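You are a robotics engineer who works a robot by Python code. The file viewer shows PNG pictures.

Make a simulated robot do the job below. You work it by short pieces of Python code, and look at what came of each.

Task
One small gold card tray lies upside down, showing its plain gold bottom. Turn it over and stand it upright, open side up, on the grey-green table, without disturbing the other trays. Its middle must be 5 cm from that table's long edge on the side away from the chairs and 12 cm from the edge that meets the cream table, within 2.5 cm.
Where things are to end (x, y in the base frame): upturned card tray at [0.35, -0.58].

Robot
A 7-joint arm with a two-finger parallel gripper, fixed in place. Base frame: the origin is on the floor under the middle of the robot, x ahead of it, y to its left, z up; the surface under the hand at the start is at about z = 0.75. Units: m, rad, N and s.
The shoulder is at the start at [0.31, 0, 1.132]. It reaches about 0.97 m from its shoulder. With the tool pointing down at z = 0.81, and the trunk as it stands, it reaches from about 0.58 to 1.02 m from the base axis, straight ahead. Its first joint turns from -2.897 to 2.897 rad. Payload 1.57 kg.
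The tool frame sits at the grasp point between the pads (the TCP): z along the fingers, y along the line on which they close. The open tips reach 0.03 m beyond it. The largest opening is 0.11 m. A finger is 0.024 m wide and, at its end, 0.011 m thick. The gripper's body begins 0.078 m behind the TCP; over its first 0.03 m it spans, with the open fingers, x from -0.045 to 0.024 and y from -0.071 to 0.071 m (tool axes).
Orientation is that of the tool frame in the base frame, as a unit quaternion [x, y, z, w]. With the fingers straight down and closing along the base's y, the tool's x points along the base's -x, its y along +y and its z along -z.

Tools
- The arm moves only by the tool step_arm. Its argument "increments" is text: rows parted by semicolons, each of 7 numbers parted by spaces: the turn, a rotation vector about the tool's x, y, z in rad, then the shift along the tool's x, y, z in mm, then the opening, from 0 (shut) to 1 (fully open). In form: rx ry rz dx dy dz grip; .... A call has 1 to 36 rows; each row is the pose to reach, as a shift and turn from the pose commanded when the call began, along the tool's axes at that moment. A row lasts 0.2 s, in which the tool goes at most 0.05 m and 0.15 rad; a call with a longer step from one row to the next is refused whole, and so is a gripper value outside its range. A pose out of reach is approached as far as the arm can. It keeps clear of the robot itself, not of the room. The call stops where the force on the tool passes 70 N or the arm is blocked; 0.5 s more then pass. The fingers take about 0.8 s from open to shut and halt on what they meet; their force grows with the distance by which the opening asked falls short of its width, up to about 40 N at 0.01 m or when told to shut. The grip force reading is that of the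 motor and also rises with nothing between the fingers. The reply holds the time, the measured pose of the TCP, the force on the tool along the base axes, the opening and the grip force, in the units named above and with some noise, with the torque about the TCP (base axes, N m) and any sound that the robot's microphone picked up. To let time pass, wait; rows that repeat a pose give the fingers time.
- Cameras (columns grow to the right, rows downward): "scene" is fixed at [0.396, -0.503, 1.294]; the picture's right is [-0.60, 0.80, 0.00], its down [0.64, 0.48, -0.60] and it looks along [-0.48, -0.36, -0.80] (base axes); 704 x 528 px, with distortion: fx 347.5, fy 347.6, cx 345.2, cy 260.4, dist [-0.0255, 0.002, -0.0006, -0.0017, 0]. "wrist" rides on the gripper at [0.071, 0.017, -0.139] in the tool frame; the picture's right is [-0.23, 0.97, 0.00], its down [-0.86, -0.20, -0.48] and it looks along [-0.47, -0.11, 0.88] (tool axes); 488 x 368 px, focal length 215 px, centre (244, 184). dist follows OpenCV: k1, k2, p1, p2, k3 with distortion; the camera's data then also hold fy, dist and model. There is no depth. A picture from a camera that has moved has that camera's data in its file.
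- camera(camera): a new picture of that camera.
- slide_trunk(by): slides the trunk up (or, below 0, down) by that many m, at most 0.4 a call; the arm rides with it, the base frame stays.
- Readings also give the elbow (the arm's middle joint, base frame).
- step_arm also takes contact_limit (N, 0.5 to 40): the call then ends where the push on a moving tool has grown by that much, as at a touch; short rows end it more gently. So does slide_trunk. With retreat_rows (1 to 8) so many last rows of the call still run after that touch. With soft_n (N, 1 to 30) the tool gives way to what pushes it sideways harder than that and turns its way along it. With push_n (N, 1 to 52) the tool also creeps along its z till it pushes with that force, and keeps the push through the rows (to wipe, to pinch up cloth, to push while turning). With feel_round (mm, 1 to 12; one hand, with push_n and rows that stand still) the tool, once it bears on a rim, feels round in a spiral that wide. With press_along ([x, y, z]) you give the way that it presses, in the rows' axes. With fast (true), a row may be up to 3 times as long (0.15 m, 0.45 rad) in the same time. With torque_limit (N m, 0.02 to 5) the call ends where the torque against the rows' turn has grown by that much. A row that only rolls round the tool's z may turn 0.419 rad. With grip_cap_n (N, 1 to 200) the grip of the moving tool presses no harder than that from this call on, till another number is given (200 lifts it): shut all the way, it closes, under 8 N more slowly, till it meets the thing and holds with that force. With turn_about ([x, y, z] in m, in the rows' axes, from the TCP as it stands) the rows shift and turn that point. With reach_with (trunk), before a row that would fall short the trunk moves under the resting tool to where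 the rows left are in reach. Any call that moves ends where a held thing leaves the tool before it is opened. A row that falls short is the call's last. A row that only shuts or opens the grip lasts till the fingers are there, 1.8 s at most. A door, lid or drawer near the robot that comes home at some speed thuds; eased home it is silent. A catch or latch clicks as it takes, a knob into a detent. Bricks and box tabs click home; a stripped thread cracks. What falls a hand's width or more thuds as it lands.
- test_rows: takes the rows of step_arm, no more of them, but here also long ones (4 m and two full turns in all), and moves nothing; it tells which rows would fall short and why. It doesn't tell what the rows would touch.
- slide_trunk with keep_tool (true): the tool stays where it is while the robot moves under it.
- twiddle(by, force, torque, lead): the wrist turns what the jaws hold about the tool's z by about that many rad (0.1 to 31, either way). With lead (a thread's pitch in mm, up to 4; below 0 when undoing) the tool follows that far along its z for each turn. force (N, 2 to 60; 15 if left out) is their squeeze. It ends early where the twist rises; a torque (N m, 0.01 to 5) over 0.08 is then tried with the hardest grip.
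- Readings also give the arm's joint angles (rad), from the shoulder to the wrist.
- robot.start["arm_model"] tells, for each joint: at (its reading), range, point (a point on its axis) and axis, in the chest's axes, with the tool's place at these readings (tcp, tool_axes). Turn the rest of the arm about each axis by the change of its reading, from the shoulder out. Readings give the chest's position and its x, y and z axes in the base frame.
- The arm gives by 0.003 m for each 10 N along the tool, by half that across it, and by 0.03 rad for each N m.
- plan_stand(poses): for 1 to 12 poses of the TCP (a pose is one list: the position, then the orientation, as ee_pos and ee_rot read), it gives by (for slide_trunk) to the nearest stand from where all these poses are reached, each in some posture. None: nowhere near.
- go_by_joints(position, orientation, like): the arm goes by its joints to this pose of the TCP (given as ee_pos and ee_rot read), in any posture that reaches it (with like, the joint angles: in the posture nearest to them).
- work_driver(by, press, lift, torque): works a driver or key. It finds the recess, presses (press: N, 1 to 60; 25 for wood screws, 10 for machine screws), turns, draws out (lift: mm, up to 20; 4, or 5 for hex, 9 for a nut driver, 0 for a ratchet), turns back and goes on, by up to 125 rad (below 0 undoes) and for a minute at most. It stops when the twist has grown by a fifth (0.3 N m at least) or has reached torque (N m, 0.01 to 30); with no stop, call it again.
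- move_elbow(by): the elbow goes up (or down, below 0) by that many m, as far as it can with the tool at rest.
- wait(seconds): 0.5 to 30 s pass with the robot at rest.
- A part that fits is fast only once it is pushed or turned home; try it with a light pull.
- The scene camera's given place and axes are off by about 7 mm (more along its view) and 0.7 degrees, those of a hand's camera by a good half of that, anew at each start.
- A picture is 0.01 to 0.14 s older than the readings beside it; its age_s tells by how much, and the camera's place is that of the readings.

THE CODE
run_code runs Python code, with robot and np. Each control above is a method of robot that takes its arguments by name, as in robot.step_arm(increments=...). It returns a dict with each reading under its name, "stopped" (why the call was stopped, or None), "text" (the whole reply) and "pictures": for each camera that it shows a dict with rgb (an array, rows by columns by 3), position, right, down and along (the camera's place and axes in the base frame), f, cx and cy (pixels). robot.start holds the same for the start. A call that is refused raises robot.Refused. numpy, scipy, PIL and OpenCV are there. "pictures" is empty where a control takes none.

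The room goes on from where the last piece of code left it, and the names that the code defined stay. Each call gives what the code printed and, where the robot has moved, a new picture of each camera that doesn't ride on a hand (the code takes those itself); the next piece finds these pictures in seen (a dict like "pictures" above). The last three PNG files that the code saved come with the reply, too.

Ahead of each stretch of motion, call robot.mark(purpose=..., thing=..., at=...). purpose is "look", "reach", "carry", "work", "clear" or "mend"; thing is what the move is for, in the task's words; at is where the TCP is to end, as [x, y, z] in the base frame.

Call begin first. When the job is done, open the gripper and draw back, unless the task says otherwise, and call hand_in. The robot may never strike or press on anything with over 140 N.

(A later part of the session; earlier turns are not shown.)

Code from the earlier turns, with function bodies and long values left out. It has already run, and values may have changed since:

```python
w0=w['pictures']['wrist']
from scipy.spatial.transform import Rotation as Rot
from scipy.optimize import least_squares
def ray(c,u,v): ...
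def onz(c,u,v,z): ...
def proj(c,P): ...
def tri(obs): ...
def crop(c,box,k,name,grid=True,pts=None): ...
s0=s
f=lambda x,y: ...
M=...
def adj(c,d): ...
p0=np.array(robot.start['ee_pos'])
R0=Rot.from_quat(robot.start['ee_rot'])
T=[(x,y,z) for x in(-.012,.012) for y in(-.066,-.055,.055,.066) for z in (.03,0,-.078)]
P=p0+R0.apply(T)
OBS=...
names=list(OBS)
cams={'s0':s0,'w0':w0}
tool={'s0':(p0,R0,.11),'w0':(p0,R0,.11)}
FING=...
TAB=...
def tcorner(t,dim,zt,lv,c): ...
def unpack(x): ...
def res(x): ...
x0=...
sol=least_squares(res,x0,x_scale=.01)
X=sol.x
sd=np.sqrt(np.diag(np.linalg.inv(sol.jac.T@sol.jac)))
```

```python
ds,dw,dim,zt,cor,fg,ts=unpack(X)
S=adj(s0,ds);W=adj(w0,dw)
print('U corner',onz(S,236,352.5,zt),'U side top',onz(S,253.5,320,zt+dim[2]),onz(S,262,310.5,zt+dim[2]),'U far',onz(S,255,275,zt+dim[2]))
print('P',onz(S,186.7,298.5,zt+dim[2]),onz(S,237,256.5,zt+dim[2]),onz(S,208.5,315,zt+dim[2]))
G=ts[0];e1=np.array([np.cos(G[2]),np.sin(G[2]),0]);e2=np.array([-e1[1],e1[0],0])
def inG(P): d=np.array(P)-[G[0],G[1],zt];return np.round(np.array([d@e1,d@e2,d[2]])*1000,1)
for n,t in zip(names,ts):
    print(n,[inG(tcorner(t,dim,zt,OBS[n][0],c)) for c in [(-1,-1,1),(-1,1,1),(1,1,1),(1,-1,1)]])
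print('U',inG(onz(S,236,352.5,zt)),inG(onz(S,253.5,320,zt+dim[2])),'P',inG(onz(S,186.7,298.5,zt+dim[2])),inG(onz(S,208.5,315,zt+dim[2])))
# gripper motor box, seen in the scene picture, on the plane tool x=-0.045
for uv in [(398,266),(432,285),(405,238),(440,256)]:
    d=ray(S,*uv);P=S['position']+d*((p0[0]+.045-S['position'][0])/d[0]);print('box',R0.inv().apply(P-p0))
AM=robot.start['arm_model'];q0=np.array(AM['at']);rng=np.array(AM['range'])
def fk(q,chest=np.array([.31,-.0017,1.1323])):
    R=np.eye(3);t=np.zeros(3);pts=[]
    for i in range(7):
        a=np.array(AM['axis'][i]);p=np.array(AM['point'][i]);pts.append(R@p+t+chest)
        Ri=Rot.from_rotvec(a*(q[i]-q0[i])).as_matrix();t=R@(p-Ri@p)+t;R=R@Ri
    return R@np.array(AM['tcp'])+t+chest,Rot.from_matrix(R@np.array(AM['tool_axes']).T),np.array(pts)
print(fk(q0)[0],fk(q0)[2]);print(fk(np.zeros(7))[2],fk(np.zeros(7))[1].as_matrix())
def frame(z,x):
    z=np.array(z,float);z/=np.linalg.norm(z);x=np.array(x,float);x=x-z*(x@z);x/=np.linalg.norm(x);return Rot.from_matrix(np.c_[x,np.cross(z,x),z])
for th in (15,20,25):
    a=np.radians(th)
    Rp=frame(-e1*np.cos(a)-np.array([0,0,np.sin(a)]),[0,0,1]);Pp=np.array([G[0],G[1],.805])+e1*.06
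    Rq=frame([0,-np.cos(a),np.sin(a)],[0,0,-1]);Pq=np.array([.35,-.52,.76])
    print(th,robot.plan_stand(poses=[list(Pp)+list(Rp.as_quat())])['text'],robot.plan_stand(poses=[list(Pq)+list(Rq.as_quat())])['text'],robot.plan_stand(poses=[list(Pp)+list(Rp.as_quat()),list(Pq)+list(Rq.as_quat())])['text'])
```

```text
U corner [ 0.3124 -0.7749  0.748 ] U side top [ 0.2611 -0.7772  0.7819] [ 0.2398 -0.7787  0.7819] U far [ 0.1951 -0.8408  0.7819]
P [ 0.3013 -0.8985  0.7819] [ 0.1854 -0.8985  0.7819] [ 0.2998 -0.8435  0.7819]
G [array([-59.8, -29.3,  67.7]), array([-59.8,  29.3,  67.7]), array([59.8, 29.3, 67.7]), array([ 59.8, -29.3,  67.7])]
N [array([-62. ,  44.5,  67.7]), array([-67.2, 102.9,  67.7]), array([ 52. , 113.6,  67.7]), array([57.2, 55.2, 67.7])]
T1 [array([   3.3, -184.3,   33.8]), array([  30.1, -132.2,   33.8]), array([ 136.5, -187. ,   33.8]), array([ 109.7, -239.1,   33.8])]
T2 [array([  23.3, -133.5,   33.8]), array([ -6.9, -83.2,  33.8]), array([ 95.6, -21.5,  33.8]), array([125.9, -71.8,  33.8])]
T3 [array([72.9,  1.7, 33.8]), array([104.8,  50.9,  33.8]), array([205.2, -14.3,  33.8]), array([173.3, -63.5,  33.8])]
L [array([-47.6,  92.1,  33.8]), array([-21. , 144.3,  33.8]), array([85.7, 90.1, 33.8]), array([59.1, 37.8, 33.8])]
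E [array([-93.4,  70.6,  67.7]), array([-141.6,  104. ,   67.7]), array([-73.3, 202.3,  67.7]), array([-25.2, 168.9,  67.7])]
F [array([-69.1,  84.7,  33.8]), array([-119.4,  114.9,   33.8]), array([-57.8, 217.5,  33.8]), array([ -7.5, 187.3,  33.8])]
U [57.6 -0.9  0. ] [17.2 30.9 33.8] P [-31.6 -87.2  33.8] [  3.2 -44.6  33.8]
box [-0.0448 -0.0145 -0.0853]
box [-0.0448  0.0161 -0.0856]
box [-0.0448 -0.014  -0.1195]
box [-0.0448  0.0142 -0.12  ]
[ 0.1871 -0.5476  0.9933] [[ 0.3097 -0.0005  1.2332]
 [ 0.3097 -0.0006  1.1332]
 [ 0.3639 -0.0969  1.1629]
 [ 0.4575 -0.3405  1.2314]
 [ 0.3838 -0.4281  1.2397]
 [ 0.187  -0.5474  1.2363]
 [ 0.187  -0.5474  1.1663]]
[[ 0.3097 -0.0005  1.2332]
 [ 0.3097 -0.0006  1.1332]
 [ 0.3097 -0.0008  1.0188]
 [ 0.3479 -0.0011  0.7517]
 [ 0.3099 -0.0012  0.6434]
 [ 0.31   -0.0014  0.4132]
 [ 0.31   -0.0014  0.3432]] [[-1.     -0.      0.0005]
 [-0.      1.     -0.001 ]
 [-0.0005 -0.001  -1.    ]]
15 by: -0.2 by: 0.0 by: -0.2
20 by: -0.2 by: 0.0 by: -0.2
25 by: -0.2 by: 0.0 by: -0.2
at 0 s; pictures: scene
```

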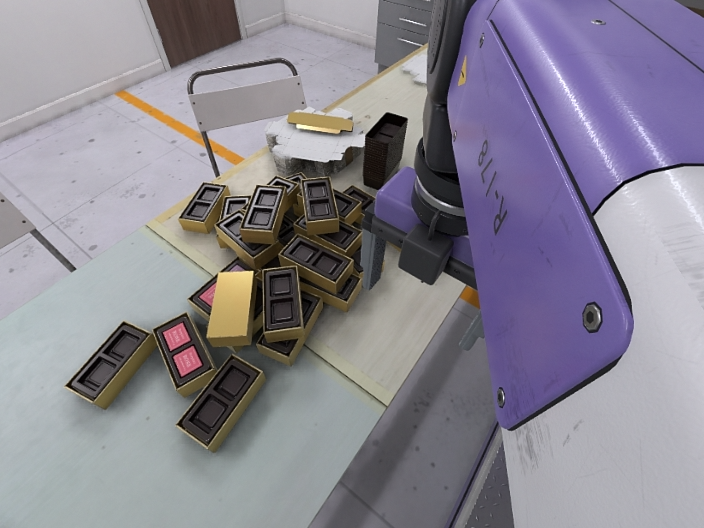

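```python
from scipy.spatial.transform import Slerp
UP=np.array([0,0,1.]);TH=np.radians(20)
def rows(poses,base):
    pb,Rb=base;o=[]
    for p,R,g in poses:
        o.append(' '.join('%.4f'%v for v in np.r_[(Rb.inv()*R).as_rotvec(),Rb.inv().apply(p-pb)*1000,g]))
    return '; '.join(o)
def steps(poses,base):
    L=[base]+[(p,R) for p,R,g in poses]
    return max(np.linalg.norm(a[0]-b[0]) for a,b in zip(L,L[1:])),max((a[1].inv()*b[1]).magnitude() for a,b in zip(L,L[1:]))
def ease(t,a=.2):
    t=np.clip(t,0,1);v=1/(1-a)
    return v*t*t/(2*a) if t<a else (1-v*(1-t)**2/(2*a) if t>1-a else v*(t-a/2))
def bez(P,t):
    P=[np.array(p,float) for p in P]
    while len(P)>1:P=[a+(b-a)*t for a,b in zip(P,P[1:])]
    return P[0]
def ik(p,R,q,chest):
    q=q.copy()
    for it in range(40):
        a,B,_=fk(q,chest);e=np.r_[p-a,(R*B.inv()).as_rotvec()*.3]
        if np.linalg.norm(e)<1e-5:break
        J=np.zeros((6,7))
        for i in range(7):
            d=np.zeros(7);d[i]=1e-5;a2,B2,_=fk(q+d,chest);J[:,i]=np.r_[a2-a,(B2*B.inv()).as_rotvec()*.3]/1e-5
        q+=J.T@np.linalg.solve(J@J.T+1e-5*np.eye(6),e)
    return q
def ypr(yaw,down,roll):  # tool z heading (base yaw), pitch down, roll about z from camera-up
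    z=np.array([np.cos(yaw)*np.cos(down),np.sin(yaw)*np.cos(down),-np.sin(down)])
    return frame(z,UP)*Rot.from_rotvec([0,0,roll])
yawp=G[2]-np.pi
Rp=ypr(yawp,TH,0);Pp=np.array([G[0],G[1],zt+dim[2]+.0246])+e1*.059
Ppre=Pp-Rp.apply([0,0,.065])+UP*.005
Pq=np.array([.351,-.517,zt+dim[2]-.0246])
DZ=-.12
def approach(ps,Rs,n=20):
    sl=Slerp([0,1],Rot.concatenate([Rs,Rp]));o=[]
    for i in range(1,n+1):
        t=ease(i/n);o.append((bez([ps,[.30,-.59,.88],Ppre-Rp.apply([0,0,.05])+UP*.015,Ppre],t),sl(ease(i/(n-2))),1+(.66-1)*t))
    return o
def carry(Pp,yawp,Pq,sg,n=36):
    o=[]
    for i in range(1,n+1):
        t=ease(i/n);u=ease((i-4)/(n-6),.15)
        o.append((bez([Pp,Pp+[.01,.01,.12],[.37,-.62,.93],Pq+[0,0,.12],Pq+UP*.025],t),ypr(yawp+(-np.pi/2-yawp)*u,TH*np.cos(np.pi*u),sg*np.pi*u),0))
    return o
ps=p0+UP*DZ
A=approach(ps,R0);print(steps(A,(ps,R0)))
ch=np.array([.31,-.0017,1.1323+DZ])
for sg in (1,-1):
    Cy=carry(Pp,yawp,Pq,sg);print(steps(Cy,(Pp,Rp)))
    path=A[1::2]+[(Pp,Rp,.66)]+Cy[1::2]+[(Pq,Cy[-1][1],0)]
    q=q0.copy()
    for k,(p,R,g) in enumerate(path):
        q=ik(p,R,q,ch)
        if k%2==0 or k==len(path)-1: print(k,p,np.round(q,2),fk(q,ch)[2][3])
    print(robot.test_rows(increments=rows(path,(ps,R0)))['text'])
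```

```text
(np.float64(0.02254073216830456), 0.09651315239444656)
(np.float64(0.013304917988569837), 0.13877618761243532)
0 [ 0.1985 -0.5516  0.8713] [1.01 1.82 1.58 1.56 1.31 1.52 0.55] [ 0.4748 -0.334   1.1061]
2 [ 0.267  -0.5901  0.8733] [0.76 1.7  1.48 1.59 1.32 1.32 0.61] [ 0.5571 -0.289   1.0648]
4 [ 0.3289 -0.6449  0.8677] [0.63 1.51 1.39 1.47 1.29 1.13 0.74] [ 0.5961 -0.2551  0.9968]
6 [ 0.3631 -0.6974  0.8543] [0.6  1.3  1.29 1.34 1.23 0.95 0.86] [ 0.594  -0.2412  0.922 ]
8 [ 0.3621 -0.7303  0.8366] [0.65 1.17 1.22 1.25 1.18 0.83 0.94] [ 0.5722 -0.2451  0.8778]
10 [ 0.3129 -0.7733  0.8065] [0.83 1.16 1.2  1.06 1.17 0.78 1.02] [ 0.5249 -0.2861  0.8747]
12 [ 0.3147 -0.7706  0.8239] [0.81 1.19 1.2  1.1  1.18 0.78 0.98] [ 0.5319 -0.2846  0.8828]
14 [ 0.3228 -0.7509  0.8643] [0.7  1.22 1.25 1.3  1.29 0.71 0.97] [ 0.5628 -0.2631  0.8946]
16 [ 0.3346 -0.71    0.8926] [0.53 1.22 1.34 1.61 1.57 0.52 1.06] [ 0.6036 -0.215   0.8919]
18 [ 0.3449 -0.6594  0.9012] [0.35 1.16 1.45 1.89 2.14 0.37 0.99] [ 0.6269 -0.1581  0.8662]
20 [ 0.3514 -0.6077  0.8928] [0.2  0.91 1.5  2.1  2.7  0.38 1.18] [ 0.5982 -0.0973  0.7798]
22 [ 0.3536 -0.5625  0.8698] [-0.01  0.65  1.68  2.2   3.17  0.3   1.5 ] [ 0.537  -0.0359  0.7064]
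24 [ 0.3525 -0.5305  0.8342] [-0.38  0.4   2.    2.19  3.64  0.15  1.82] [0.4486 0.0165 0.6562]
26 [ 0.3512 -0.5179  0.7965] [-1.1   0.24  2.62  2.12  4.08 -0.01  2.02] [0.3527 0.0417 0.6345]
28 [ 0.351  -0.517   0.7823] [-1.43  0.22  2.9   2.09  4.09 -0.08  2.11] [0.3255 0.0444 0.6327]
29 [ 0.351  -0.517   0.7573] [-1.72  0.22  3.15  2.03  4.   -0.18  2.24] [0.3025 0.0459 0.6327]
would fall short: row 27, 28, 29, 30 (row 27: joint 5, 7 at its end (1 is at the shoulder); short by 0.017 m and 0.192 rad; another posture of the arm reaches the last pose; with reach_with the robot looks for a place from which the rows are in reach)
(np.float64(0.013304917988569837), 0.13877618761243538)
0 [ 0.1985 -0.5516  0.8713] [1.01 1.82 1.58 1.56 1.31 1.52 0.55] [ 0.4748 -0.334   1.1061]
2 [ 0.267  -0.5901  0.8733] [0.76 1.7  1.48 1.59 1.32 1.32 0.61] [ 0.5571 -0.289   1.0648]
4 [ 0.3289 -0.6449  0.8677] [0.63 1.51 1.39 1.47 1.29 1.13 0.74] [ 0.5961 -0.2551  0.9968]
6 [ 0.3631 -0.6974  0.8543] [0.6  1.3  1.29 1.34 1.23 0.95 0.86] [ 0.594  -0.2412  0.922 ]
8 [ 0.3621 -0.7303  0.8366] [0.65 1.17 1.22 1.25 1.18 0.83 0.94] [ 0.5722 -0.2451  0.8778]
10 [ 0.3129 -0.7733  0.8065] [0.83 1.16 1.2  1.06 1.17 0.78 1.02] [ 0.5249 -0.2861  0.8747]
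12 [ 0.3147 -0.7706  0.8239] [0.81 1.19 1.2  1.1  1.18 0.78 0.98] [ 0.5319 -0.2846  0.8828]
14 [ 0.3228 -0.7509  0.8643] [0.69 1.25 1.29 1.3  1.24 0.68 0.54] [ 0.567  -0.2629  0.9035]
16 [ 0.3346 -0.71    0.8926] [ 0.51  1.37  1.5   1.61  1.4   0.36 -0.33] [ 0.6187 -0.2152  0.9391]
18 [ 0.3449 -0.6594  0.9012] [ 0.36  1.15  1.44  1.89  2.13  0.38 -1.39] [ 0.625 -0.158  0.862]
20 [ 0.3514 -0.6077  0.8928] [ 0.25  0.68  1.29  2.1   2.37  0.53 -1.72] [ 0.5391 -0.0984  0.722 ]
22 [ 0.3536 -0.5625  0.8698] [ 0.02  0.26  1.4   2.2   2.34  0.49 -1.8 ] [ 0.4145 -0.0402  0.6465]
24 [ 0.3525 -0.5305  0.8342] [-0.79  0.2   2.24  2.19  2.27  0.22 -2.04] [0.3685 0.0155 0.6346]
26 [ 0.3512 -0.5179  0.7965] [-1.06  0.24  2.6   2.12  2.29 -0.01 -2.36] [0.3561 0.0418 0.6349]
28 [ 0.351  -0.517   0.7823] [-1.02  0.26  2.58  2.09  2.27 -0.07 -2.4 ] [0.3625 0.0459 0.6363]
29 [ 0.351  -0.517   0.7573] [-0.86  0.3   2.48  2.03  2.29 -0.18 -2.45] [0.3834 0.0487 0.6401]
would fall short: row 22, 23, 24, 25, 26, 27, 28, 29, 30 (row 22: the arm would meet the robot's body; short by 0.004 m and 1.03 rad; another posture of the arm reaches the last pose; with reach_with the robot looks for a place from which the rows are in reach)
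at 0 s; pictures: scene
```

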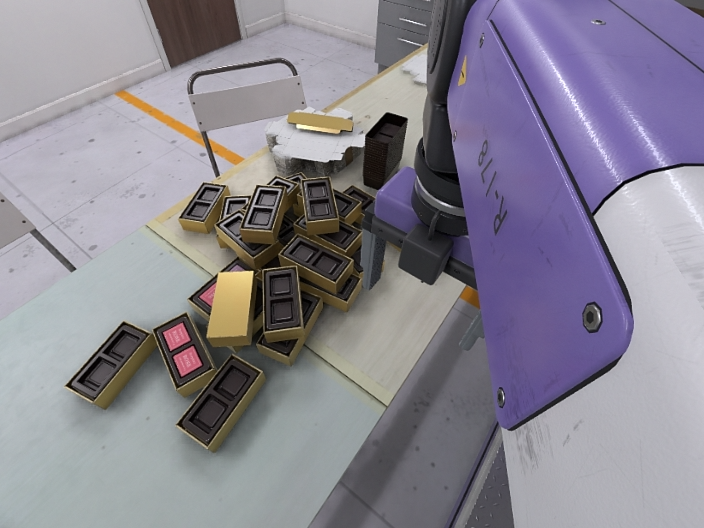

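```python
def iknear(p,R,qr,chest,w=np.ones(7),qs=None):
    def r(q):
        a,B,_=fk(q,chest);return np.r_[(p-a)*300,(R*B.inv()).as_rotvec()*100,(q-qr)*w*.3]
    s_=least_squares(r,np.clip(qr if qs is None else qs,rng[:,0]+.01,rng[:,1]-.01),bounds=(rng[:,0],rng[:,1]));return s_.x,np.linalg.norm(s_.fun[:6])
qp=np.array([0.83,1.16,1.2,1.06,1.17,0.78,1.02])
Rq=ypr(-np.pi/2,-TH,np.pi)
for q3 in (.4,.7,1.0,1.3,1.6,2.0):
    q,e=iknear(Pq,Rq,np.array([.4,1,q3,2,.7,-1,-2]),ch,np.array([.1,.1,5,.1,.1,.1,.1]));print(np.round(q,2),round(e,3),fk(q,ch)[2][3])
Pl=Pp+UP*.06+e1*.02
ql,_=iknear(Pl,Rp,qp,ch)
qe,_=iknear(Pq+UP*.06,Rq,np.array([.4,1,1.2,2,.7,-1,-2]),ch,np.array([.1,.1,5,.1,.1,.1,.1]))
print(ql,qe)
path=A[1::3]+[(Pp,Rp,.66),(Pl,Rp,0)]
for t in np.linspace(0,1,16)[1:]:
    a,B,J=fk(ql+(qe-ql)*t,ch);z=B.apply([0,0,1]);print(round(t,2),a,z,np.degrees([np.arctan2(z[1],z[0]),-np.arcsin(z[2])]));path.append((a,B,0))
path.append((Pq,Rq,0));path.append((Pq-Rq.apply([0,0,.07]),Rq,1))
print(robot.test_rows(increments=rows(path,(ps,R0)))['text'])
```

```text
[ 0.93 -0.25  0.4   2.03  1.2   0.29 -1.18] 0.0 [0.2622 0.0377 0.6347]
[ 0.51 -0.32  0.7   2.03  1.39  0.44 -1.3 ] 0.0 [0.2171 0.0228 0.6419]
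[-0.12 -0.65  0.94  2.03  1.66  0.91 -1.33] 0.002 [ 0.1027 -0.0566  0.6953]
[-0.14  0.67  2.2   2.03 -1.55  0.68  1.15] 0.027 [ 0.5303 -0.0003  0.6996]
[-0.14  0.67  2.2   2.03  1.59 -0.68 -1.99] 0.018 [ 0.5308 -0.0006  0.6999]
[-0.14  0.67  2.2   2.03  1.58 -0.69 -1.99] 0.006 [ 0.5313 -0.0009  0.7002]
[0.7562 1.2424 1.2067 1.1695 1.1798 0.8023 0.8946] [-0.142   0.664   2.105   2.1767  1.3323 -0.6201 -1.7312]
0.07 [ 0.3397 -0.7534  0.8425] [-0.6814 -0.6575 -0.3216] [-136.0264   18.7574]
0.13 [ 0.3488 -0.744   0.8204] [-0.653  -0.6972 -0.2957] [-133.1265   17.1988]
0.2 [ 0.3554 -0.7324  0.8006] [-0.6257 -0.7339 -0.2645] [-130.4515   15.3354]
0.27 [ 0.3594 -0.7188  0.7834] [-0.5986 -0.7679 -0.228 ] [-127.9399   13.1799]
0.33 [ 0.3612 -0.7036  0.7693] [-0.5708 -0.7996 -0.1865] [-125.5233   10.7483]
0.4 [ 0.361  -0.6872  0.7586] [-0.5411 -0.8292 -0.1402] [-123.1284    8.0604]
0.47 [ 0.3592 -0.6698  0.7514] [-0.5082 -0.8566 -0.0896] [-120.6787    5.1423]
0.53 [ 0.3563 -0.6518  0.748 ] [-0.4707 -0.8816 -0.0354] [-118.096     2.0274]
0.6 [ 0.3529 -0.6333  0.7484] [-0.4273 -0.9039  0.0217] [-115.3015   -1.2409]
0.67 [ 0.3494 -0.6146  0.7526] [-0.3769 -0.9228  0.0803] [-112.2168   -4.6083]
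0.73 [ 0.3466 -0.5956  0.7602] [-0.3186 -0.9376  0.1393] [-108.765    -8.0066]
0.8 [ 0.3449 -0.5765  0.771 ] [-0.2517 -0.9476  0.1968] [-104.8732  -11.3527]
0.87 [ 0.3448 -0.5571  0.7845] [-0.176  -0.9518  0.2512] [-100.4769  -14.547 ]
0.93 [ 0.3468 -0.5374  0.8002] [-0.0919 -0.9494  0.3003] [-95.5269 -17.4729]
1.0 [ 0.351  -0.5171  0.8173] [-0.     -0.9397  0.342 ] [-90.0016 -19.9987]
would fall short: row 20, 21, 22, 23, 24, 25, 26 (row 20: joint 3, 5 at its end (1 is at the shoulder); short by 0.004 m and 1.1 rad; another posture of the arm reaches the last pose; with reach_with the robot looks for a place from which the rows are in reach)
at 0 s; pictures: scene
```

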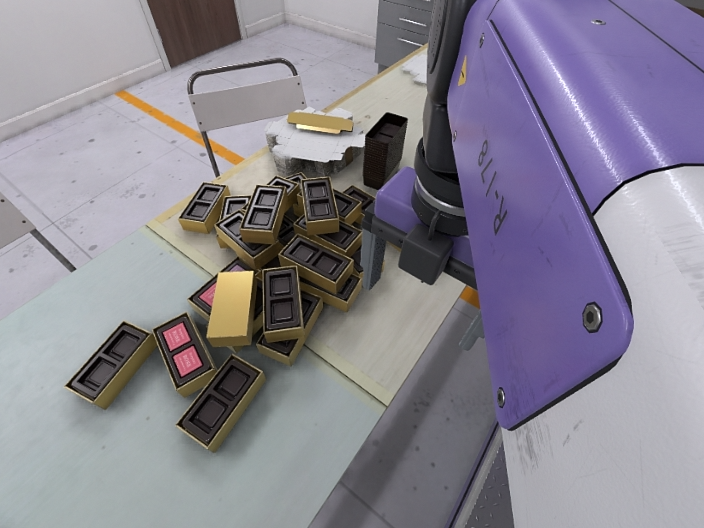

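```python
import time,itertools
def carry2(Pp,yawp,Pq,sg,ty,tp,tr,n=36,h=.93):
    o=[]
    for i in range(1,n+1):
        s_=i/n;t=ease(s_);E=lambda w:ease((s_-w[0])/(w[1]-w[0]),.15)
        o.append((bez([Pp,Pp+[.01,.01,.12],[.37,-.62,h],Pq+[0,0,.12],Pq+UP*.025],t),ypr(yawp+(-np.pi/2-yawp)*E(ty),TH*(1-2*E(tp)),sg*np.pi*E(tr)),0))
    return o
t0=time.time()
for DZ in (-.1,-.2,-.27):
  ps=p0+UP*DZ;A=approach(ps,R0)
  for sg in (1,-1):
    for ty,tp in [((.12,.95),(.12,.95)),((.1,.5),(.5,.95)),((.55,.97),(.15,.7))]:
        Cy=carry2(Pp,yawp,Pq,sg,ty,tp,(.12,.95))
        path=A[1::2]+[(Pp,Rp,.66)]+Cy[1::2]+[(Pq,Rq,0),(Pq-Rq.apply([0,0,.07]),Rq,1)]
        print(DZ,sg,ty,tp,robot.test_rows(increments=rows(path,(ps,R0)))['text'][:190],round(time.time()-t0))
```

```text
-0.1 1 (0.12, 0.95) (0.12, 0.95) would fall short: row 27, 28, 29, 30, 31 (row 27: joint 5, 7 at its end (1 is at the shoulder); short by 0.014 m and 0.192 rad; another posture of the arm reaches the last pose; with reach_w 0
-0.1 1 (0.1, 0.5) (0.5, 0.95) would fall short: row 25, 26, 27, 28, 29, 30, 31 (row 25: joint 3, 7 at its end (1 is at the shoulder); short by 0.026 m and 0.279 rad; another posture of the arm reaches the last pose; with 1
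-0.1 1 (0.55, 0.97) (0.15, 0.7) would fall short: row 23, 24, 25, 26, 27, 28, 29, 30, 31 (row 23: joint 7 at its end (1 is at the shoulder); short by 0.025 m and 0.384 rad; another posture of the arm reaches the last pose; 1
-0.1 -1 (0.12, 0.95) (0.12, 0.95) would fall short: row 23, 24, 25, 26, 27, 28, 29, 30, 31 (row 23: the arm would meet the robot's body; short by 0.004 m and 0.96 rad; another posture of the arm reaches the last pose; with r 2
-0.1 -1 (0.1, 0.5) (0.5, 0.95) would fall short: row 21 (row 21: joint 7 at its end (1 is at the shoulder); short by 0.018 m and 4.346 rad; another posture of the arm reaches the last pose; with reach_with the robot looks 2
-0.1 -1 (0.55, 0.97) (0.15, 0.7) would fall short: row 24, 25, 26, 27, 28, 29, 30, 31 (row 24: the arm would meet the robot's body; short by 0.005 m and 1.309 rad; another posture of the arm reaches the last pose; with reac 3
-0.2 1 (0.12, 0.95) (0.12, 0.95) would fall short: row 27, 28, 29, 30, 31 (row 27: joint 5, 7 at its end (1 is at the shoulder); short by 0.014 m and 0.175 rad; another posture of the arm reaches the last pose; with reach_w 3
-0.2 1 (0.1, 0.5) (0.5, 0.95) would fall short: row 23, 24, 25, 26, 27, 28, 29, 30, 31 (row 23: the arm would meet the robot's body; short by 0.014 m and 0.157 rad; another posture of the arm reaches the last pose; with  4
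-0.2 1 (0.55, 0.97) (0.15, 0.7) would fall short: row 24, 25, 28, 29, 30, 31 (row 24: joint 7 at its end (1 is at the shoulder); short by 0.02 m and 0.314 rad; another posture of the arm reaches the last pose; with reach_w 4
-0.2 -1 (0.12, 0.95) (0.12, 0.95) would fall short: row 23, 24, 25, 26, 27, 28, 29, 30, 31 (row 23: the arm would meet the robot's body; short by 0.004 m and 0.855 rad; another posture of the arm reaches the last pose; with  5
-0.2 -1 (0.1, 0.5) (0.5, 0.95) would fall short: row 22, 23, 24, 25, 26, 27, 28, 29, 30, 31 (row 22: joint 5, 7 at its end (1 is at the shoulder); short by 0.005 m and 0.052 rad; another posture of the arm reaches the las 6
-0.2 -1 (0.55, 0.97) (0.15, 0.7) would fall short: row 24, 25, 26, 27, 28, 29, 30, 31 (row 24: joint 5 at its end (1 is at the shoulder); short by 0.005 m and 1.204 rad; another posture of the arm reaches the last pose; wit 6
-0.27 1 (0.12, 0.95) (0.12, 0.95) would fall short: row 27, 28, 29, 30, 31 (row 27: joint 5, 7 at its end (1 is at the shoulder); short by 0.012 m and 0.192 rad; another posture of the arm reaches the last pose; with reach_w 7
-0.27 1 (0.1, 0.5) (0.5, 0.95) would fall short: row 23, 24, 25, 26, 27, 28, 29, 30, 31 (row 23: joint 5 at its end (1 is at the shoulder); short by 0.004 m and 0.035 rad; another posture of the arm reaches the last pose; 7
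-0.27 1 (0.55, 0.97) (0.15, 0.7) would fall short: row 28, 29, 30, 31 (row 28: joint 5, 7 at its end (1 is at the shoulder); short by 0.011 m and 0.157 rad; another posture of the arm reaches the last pose; with reach_with  7
-0.27 -1 (0.12, 0.95) (0.12, 0.95) would fall short: row 23, 24, 25, 26, 27, 28, 29, 30, 31 (row 23: joint 5 at its end (1 is at the shoulder); short by 0.003 m and 0.733 rad; another posture of the arm reaches the last pose; 8
-0.27 -1 (0.1, 0.5) (0.5, 0.95) would fall short: row 24, 25, 26, 27, 28, 29, 30, 31 (row 24: joint 5, 7 at its end (1 is at the shoulder); short by 0.025 m and 0.314 rad; another posture of the arm reaches the last pose;  9
-0.27 -1 (0.55, 0.97) (0.15, 0.7) would fall short: row 24, 25, 26, 27, 28, 29, 30, 31 (row 24: joint 5 at its end (1 is at the shoulder); short by 0.004 m and 1.082 rad; another posture of the arm reaches the last pose; wit 10
at 0 s; pictures: scene
```

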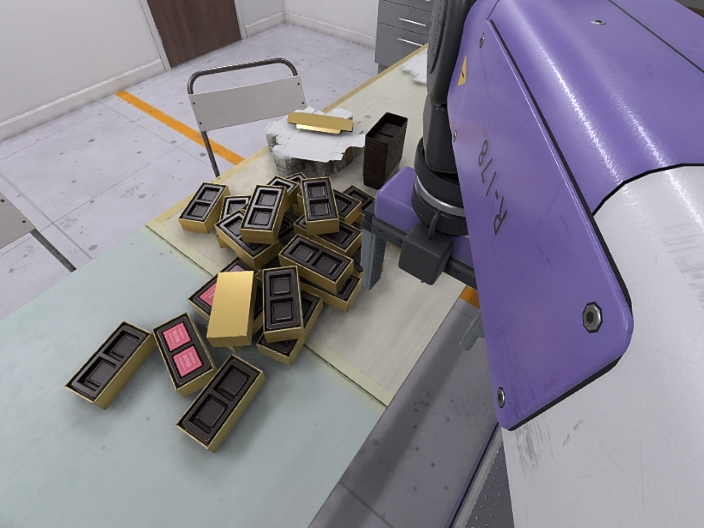

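```python
def ikpos(p,qr,chest):
    s_=least_squares(lambda q:np.r_[(p-fk(q,chest)[0])*1000,(q-qr)*np.array([1,1,1,1,2,2,2])],qr);return s_.x
def carry3(Pp,Rp,Pq,Rq,qa,qb,ch,n=36,h=.98,end=.025,show=False):
    o=[]
    qa=ik(Pp,Rp,qa,ch);qb=ik(Pq+UP*end,Rq,qb,ch)
    for i in range(1,n+1):
        s_=i/n;t=ease(s_);u=ease((s_-.08)/.9,.15)
        p=bez([Pp,Pp+[.005,.005,.14],[.35,-.66,h],Pq+[0,0,.14],Pq+UP*end],t)
        q=ikpos(p,qa+(qb-qa)*u,ch);R=fk(q,ch)[1]
        b=min(1,max(0,(s_-.06)/.16));b=b*b*(3-2*b);R=Rp*Rot.from_rotvec((Rp.inv()*R).as_rotvec()*b)
        o.append((p,R,0))
        z=R.apply([0,0,1])
        if show and i%2==0: print(i,p,np.round(np.degrees([np.arctan2(z[1],z[0]),-np.arcsin(z[2])])),np.round(q,2),fk(q,ch)[2][5])
    return o
qb=np.array([-0.14,0.67,2.2,2.03,-1.55,0.68,1.15])
for DZ in (-.1,-.15,-.2,-.27):
    ps=p0+UP*DZ;A=approach(ps,R0);ch=np.array([.31,-.0017,1.1323+DZ])
    Cy=carry3(Pp,Rp,Pq,Rq,qp,qb,ch,show=DZ==-.15)
    path=A[1::2]+[(Pp,Rp,.66)]+Cy[1::2]+[(Pq,Rq,0),(Pq-Rq.apply([0,0,.07]),Rq,1)]
    print(DZ,steps(Cy,(Pp,Rp)),robot.test_rows(increments=rows(path,(ps,R0)))['text'][:190])
```

```text
-0.1 (np.float64(0.015085367903050161), 0.13861183722684103) would fall short: row 24, 25, 26, 27, 28, 29, 30, 31 (row 24: joint 3, 6 at its end (1 is at the shoulder); short by 0.008 m and 1.134 rad; another posture of the arm reaches the last pose; 
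2 [ 0.3131 -0.773   0.8118] [-139.   20.] [0.81 1.21 1.2  1.1  1.18 0.78 0.96] [ 0.4863 -0.6236  0.8938]
4 [ 0.3139 -0.7716  0.8271] [-139.   20.] [0.8  1.22 1.19 1.12 1.16 0.78 0.96] [ 0.4888 -0.6217  0.9044]
6 [ 0.3157 -0.7671  0.8502] [-140.   16.] [0.78 1.23 1.19 1.14 1.07 0.77 0.97] [ 0.4966 -0.6174  0.9128]
8 [ 0.3189 -0.7568  0.877 ] [-142.    9.] [0.75 1.24 1.21 1.16 0.89 0.75 1.  ] [ 0.5085 -0.6093  0.9136]
10 [ 0.323  -0.7415  0.8992] [-144.    1.] [0.7  1.23 1.24 1.2  0.67 0.72 1.03] [ 0.5189 -0.5978  0.9052]
12 [ 0.3274 -0.7223  0.9152] [-145.   -6.] [0.65 1.21 1.28 1.26 0.45 0.7  1.06] [ 0.5251 -0.5832  0.8904]
14 [ 0.3318 -0.7     0.9251] [-145.  -13.] [0.59 1.18 1.33 1.32 0.23 0.69 1.1 ] [ 0.5263 -0.5652  0.87  ]
16 [ 0.3361 -0.6754  0.9292] [-145.  -20.] [0.53 1.13 1.38 1.41 0.02 0.68 1.13] [ 0.5219 -0.5436  0.8449]
18 [ 0.34   -0.6495  0.9277] [-142.  -27.] [ 0.47  1.08  1.45  1.5  -0.2   0.67  1.16] [ 0.5113 -0.5178  0.8164]
20 [ 0.3433 -0.6231  0.9208] [-138.  -34.] [ 0.4   1.02  1.52  1.6  -0.42  0.67  1.19] [ 0.4941 -0.4877  0.7866]
22 [ 0.346  -0.5973  0.9089] [-131.  -38.] [ 0.32  0.96  1.61  1.71 -0.63  0.66  1.22] [ 0.4709 -0.4534  0.758 ]
24 [ 0.3481 -0.5731  0.8923] [-121.  -41.] [ 0.24  0.88  1.7   1.82 -0.84  0.66  1.25] [ 0.4433 -0.416   0.7332]
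26 [ 0.3496 -0.5518  0.8715] [-110.  -40.] [ 0.14  0.81  1.81  1.93 -1.05  0.65  1.29] [ 0.4143 -0.3777  0.7148]
28 [ 0.3505 -0.5346  0.8469] [-101.  -36.] [ 0.04  0.75  1.92  2.02 -1.26  0.64  1.32] [ 0.3884 -0.342   0.7036]
30 [ 0.3509 -0.523   0.8205] [-95. -30.] [-0.05  0.71  2.02  2.1  -1.47  0.62  1.35] [ 0.369  -0.3132  0.6992]
32 [ 0.351  -0.5182  0.7997] [-92. -24.] [-0.12  0.67  2.08  2.15 -1.66  0.61  1.38] [ 0.3569 -0.2966  0.7002]
34 [ 0.351  -0.5171  0.7867] [-90. -21.] [-0.15  0.65  2.11  2.16 -1.76  0.61  1.39] [ 0.3517 -0.2899  0.7003]
36 [ 0.351  -0.517   0.7823] [-90. -20.] [-0.16  0.65  2.11  2.17 -1.78  0.6   1.39] [ 0.351  -0.2887  0.6992]
-0.15 (np.float64(0.015085367903050161), 0.1403061526053925) would fall short: row 24, 25, 26, 27, 28, 29, 30, 31 (row 24: the arm would meet the robot's body; short by 0.006 m and 1.187 rad; another posture of the arm reaches the last pose; with reac
-0.2 (np.float64(0.015085367903050161), 0.13969067631562404) would fall short: row 24, 25, 26, 27, 28, 29, 30, 31 (row 24: the arm would meet the robot's body; short by 0.006 m and 1.204 rad; another posture of the arm reaches the last pose; with reac
-0.27 (np.float64(0.015085367903050161), 0.13783310684781166) would fall short: row 24, 25, 26, 27, 28, 29, 30, 31 (row 24: the arm would meet the robot's body; short by 0.007 m and 1.292 rad; another posture of the arm reaches the last pose; with reac
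at 0 s; pictures: scene
```

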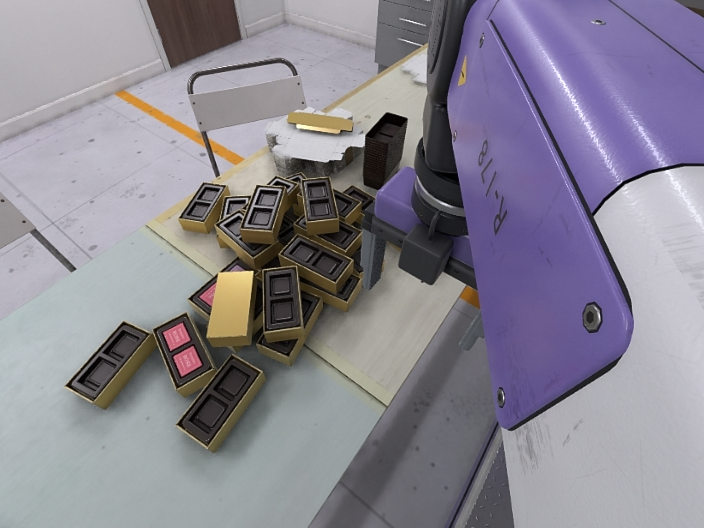

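```python
def rows(poses,base):
    pb,Rb=base;o=[];prev=np.zeros(3)
    for p,R,g in poses:
        r=(Rb.inv()*R).as_rotvec();n=np.linalg.norm(r)
        if n>1e-6:
            r2=r*(1-2*np.pi/n)
            if np.linalg.norm(r2-prev)<np.linalg.norm(r-prev): r=r2
        prev=r
        o.append(' '.join('%.4f'%v for v in np.r_[r,Rb.inv().apply(p-pb)*1000,g]))
    return '; '.join(o)
for DZ in (-.1,-.15,-.2,-.27):
    ps=p0+UP*DZ;A=approach(ps,R0);ch=np.array([.31,-.0017,1.1323+DZ])
    V={'j':carry3(Pp,Rp,Pq,Rq,qp,qb,ch)}
    for ty,tp in [((.12,.95),(.12,.95)),((.1,.5),(.5,.95)),((.55,.97),(.15,.7)),((.45,.97),(.1,.55))]: V[(ty,tp)]=carry2(Pp,yawp,Pq,-1,ty,tp,(.12,.95))
    for k,Cy in V.items():
        path=A[1::2]+[(Pp,Rp,.66)]+Cy[1::2]+[(Pq,Rq,0),(Pq-Rq.apply([0,0,.07]),Rq,1)]
        print(DZ,k,robot.test_rows(increments=rows(path,(ps,R0)))['text'][:190])
```

```text
-0.1 j every row is in reach
-0.1 ((0.12, 0.95), (0.12, 0.95)) every row is in reach
-0.1 ((0.1, 0.5), (0.5, 0.95)) every row is in reach
-0.1 ((0.55, 0.97), (0.15, 0.7)) every row is in reach
-0.1 ((0.45, 0.97), (0.1, 0.55)) every row is in reach
-0.15 j every row is in reach
-0.15 ((0.12, 0.95), (0.12, 0.95)) every row is in reach
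-0.15 ((0.1, 0.5), (0.5, 0.95)) every row is in reach
-0.15 ((0.55, 0.97), (0.15, 0.7)) every row is in reach
-0.15 ((0.45, 0.97), (0.1, 0.55)) every row is in reach
-0.2 j every row is in reach
-0.2 ((0.12, 0.95), (0.12, 0.95)) every row is in reach
-0.2 ((0.1, 0.5), (0.5, 0.95)) every row is in reach
-0.2 ((0.55, 0.97), (0.15, 0.7)) every row is in reach
-0.2 ((0.45, 0.97), (0.1, 0.55)) every row is in reach
-0.27 j every row is in reach
-0.27 ((0.12, 0.95), (0.12, 0.95)) every row is in reach
-0.27 ((0.1, 0.5), (0.5, 0.95)) would fall short: row 24, 25, 26, 28 (row 24: joint 5, 7 at its end (1 is at the shoulder); short by 0.025 m and 0.384 rad; another posture of the arm reaches the last pose; with reach_with 
-0.27 ((0.55, 0.97), (0.15, 0.7)) every row is in reach
-0.27 ((0.45, 0.97), (0.1, 0.55)) every row is in reach
at 0 s; pictures: scene
```

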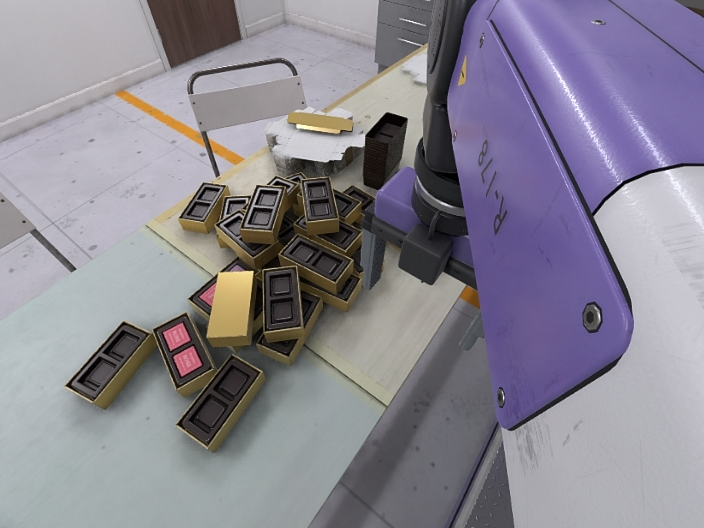

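```python
def boxpts(x,y,z,n=5): return np.array(list(itertools.product(np.linspace(*x,n),np.linspace(*y,n),np.linspace(*z,n))))
def handpts(o):
    P=[boxpts((-.012,.012),(s_*o/2,s_*(o/2+.011)),(.0,.03)) for s_ in(1,-1)]+[boxpts((-.012,.012),(s_*o/2,s_*(o/2+.016)),(-.078,.0)) for s_ in(1,-1)]
    P+=[boxpts((-.024,.024),(-.071,.071),(-.125,-.078)),boxpts((-.045,0),(-.017,.017),(-.125,-.08)),boxpts((0,.09),(-.01,.045),(-.165,-.12))]
    P+=[np.array([[r*np.cos(a),r*np.sin(a),z] for a in np.linspace(0,6.28,16) for z,r in((-.13,.048),(-.17,.05),(-.21,.07),(-.243,.075),(-.29,.06))])]
    return np.vstack(P)
def clear(P,skip=()):
    d={}
    for n,t in zip(names,ts):
        if n in skip: continue
        Q=Rot.from_rotvec([0,0,-t[2]]).apply(P-[t[0],t[1],zt+(OBS[n][0]+.5)*dim[2]]);d[n]=np.linalg.norm(np.maximum(abs(Q)-dim/2,0),axis=1).min()
    d['table']=np.hypot(np.maximum(P[:,2]-zt,0),np.maximum(P[:,1]-cor[1],0)).min()
    k=min(d,key=d.get);return k,round(float(d[k]),4)
def pose(r): return np.array(r['ee_pos']),Rot.from_quat(r['ee_rot'])
DZ=-.12;A=approach(p0+UP*DZ,R0,18)
cl=[clear(p+R.apply(handpts(g*.11))) for p,R,g in A];print(cl)
assert min(c[1] for c in cl)>.015
robot.mark(purpose='reach',thing='upturned gold card tray',at=Ppre.tolist())
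r=robot.slide_trunk(by=DZ);print(r['text'])
base=pose(r);A=approach(*base,18);print(steps(A,base))
r=robot.step_arm(increments=rows(A,base));print(r['text'])
cmd=A[-1][:2];r1=r
print(cmd[0],(cmd[1].inv()*pose(r)[1]).as_rotvec())
w1=robot.camera(camera='wrist')['pictures']['wrist']
crop(w1,(0,0,488,368),3,'a.png',grid=False,pts=proj(adj(w1,dw),[tcorner(t,dim,zt,OBS[n][0],(a,b,1)) for n,t in zip(names,ts) for a in(1,-1) for b in(1,-1)]))
```

```text
[('N', 0.0867), ('N', 0.0809), ('N', 0.0728), ('N', 0.0643), ('N', 0.0585), ('N', 0.0612), ('N', 0.0648), ('T3', 0.0649), ('T3', 0.0609), ('T3', 0.0581), ('T3', 0.0552), ('T3', 0.0517), ('T3', 0.0478), ('T3', 0.0419), ('T3', 0.0377), ('T2', 0.0339), ('T2', 0.0312), ('T2', 0.0303)]
time_s: 2.0
ee_pos: [0.1878, -0.5477, 0.8698]
ee_rot: [0.0, 1.0, 0.001, -0.001]
wrist_force: [-0.3, 1.1, -0.8]
wrist_torque: [-0.01, -0.01, 0.02]
opening: 0.1101
gripper_force: 0.1
joint angles: [1.059, 1.833, 1.595, 1.541, 1.307, 1.555, 0.546]
elbow: [0.4557, -0.3413, 1.1124]
trunk travel left (down, up): [-0.187, 0.423]
chest position: [0.311, -0.0024, 1.0128]
chest axes: [[1.0, 0.0, -0.0003], [0.0, 1.0, 0.0009], [0.0003, -0.0009, 1.0]]
(np.float64(0.02494090724186705), 0.10857729644375225)
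time_s: 6.7
ee_pos: [0.3584, -0.7324, 0.8362]
ee_rot: [-0.285, 0.77, -0.2, -0.535]
wrist_force: [0.0, 0.4, -0.2]
wrist_torque: [0.0, 0.05, 0.02]
opening: 0.0742
gripper_force: 0.1
joint angles: [0.658, 1.182, 1.225, 1.244, 1.187, 0.822, 0.934]
elbow: [0.5704, -0.2462, 0.8781]
joints allow a turn about the tool's z of: [2.094, -5.236]
trunk travel left (down, up): [-0.187, 0.423]
chest position: [0.3112, -0.0023, 1.0127]
chest axes: [[1.0, 0.0, -0.0005], [0.0, 1.0, 0.0009], [0.0005, -0.0009, 1.0]]
[ 0.3591 -0.7334  0.8337] [ 0.0002 -0.0061  0.0032]
at 7 s; pictures: scene, a.png
```

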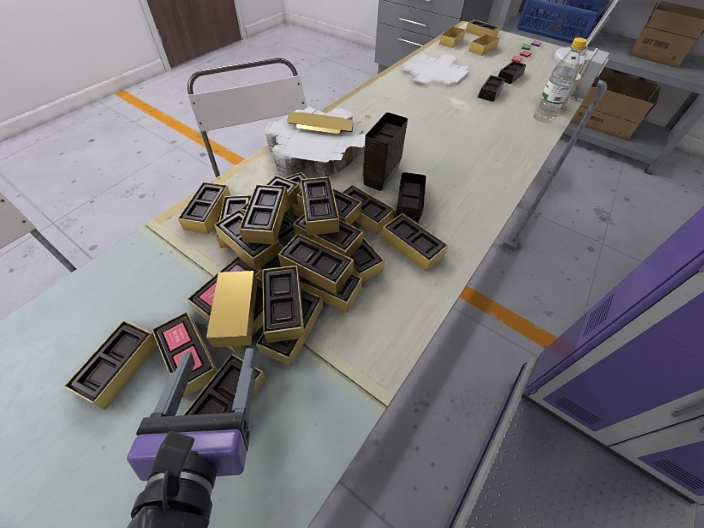

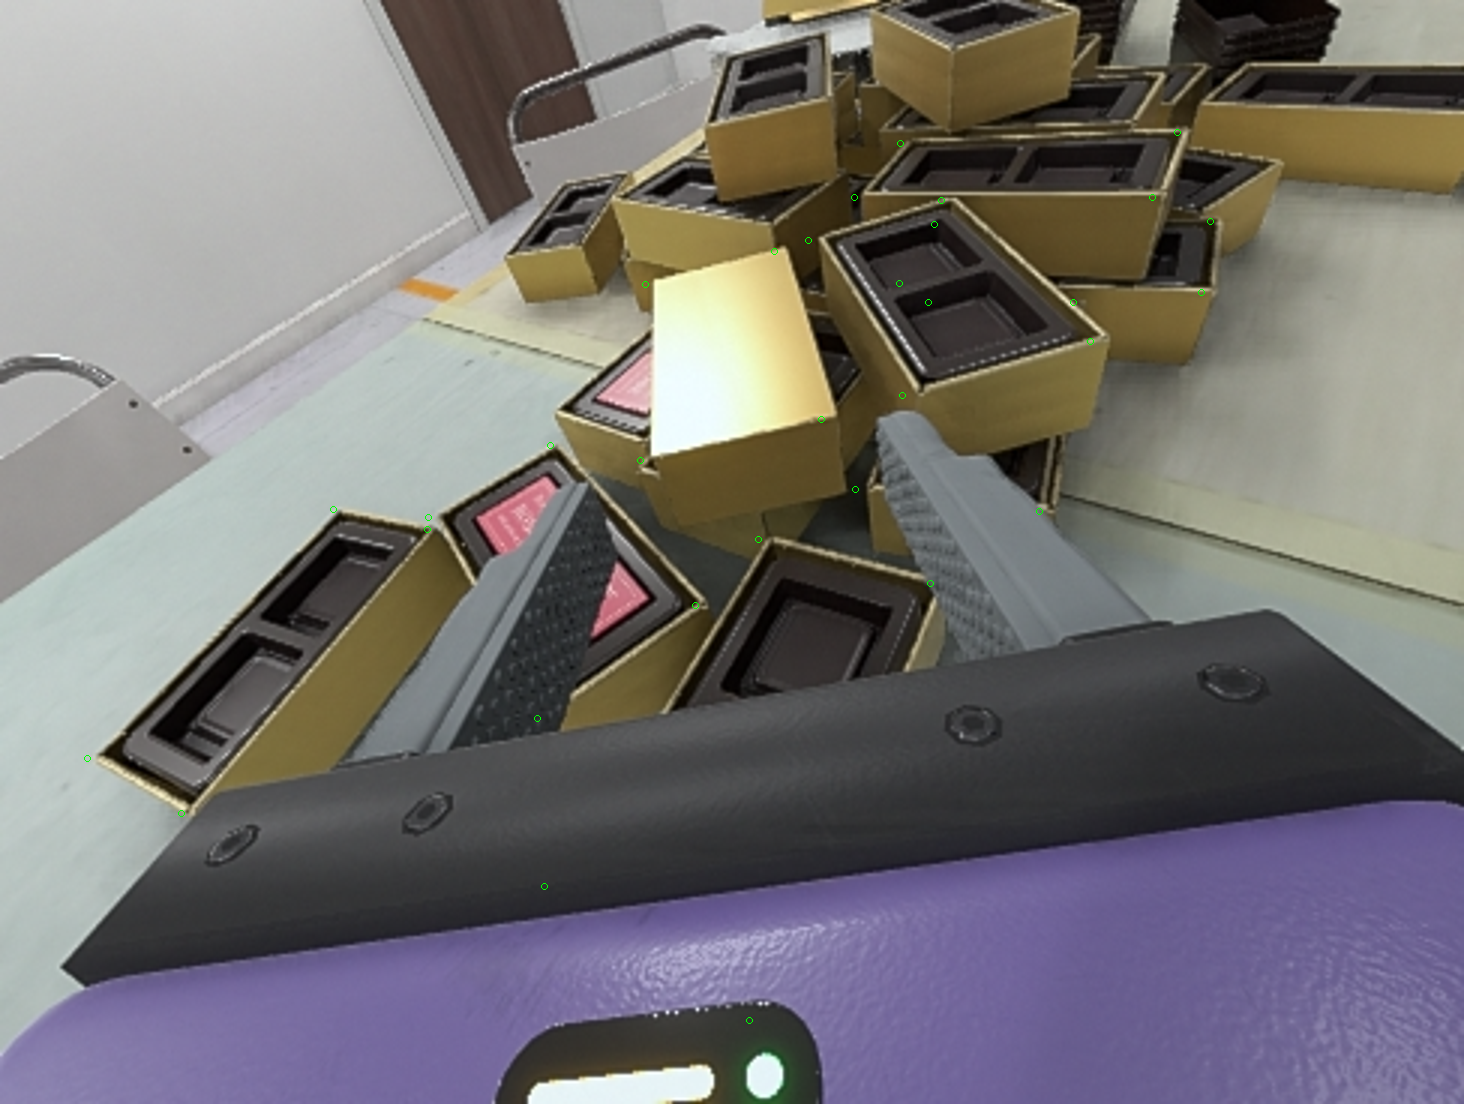

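```python
s1=seen['scene']
print({k:v for k,v in w1.items() if k!='rgb'})
crop(s1,(120,320,290,480),7,'a.png')
crop(w1,(175,55,385,215),7,'b.png')
crop(w1,(20,135,250,285),6,'c.png')
```

```text
{'position': array([ 0.4259, -0.6497,  0.9523]), 'right': array([-0.5748,  0.7896, -0.2147]), 'down': array([ 0.6965,  0.3343, -0.635 ]), 'along': array([-0.4297, -0.5146, -0.7421]), 'f': 214.8, 'cx': 244.0, 'cy': 184.0, 'age_s': 0.041}
at 7 s; pictures: a.png, b.png, c.png
```

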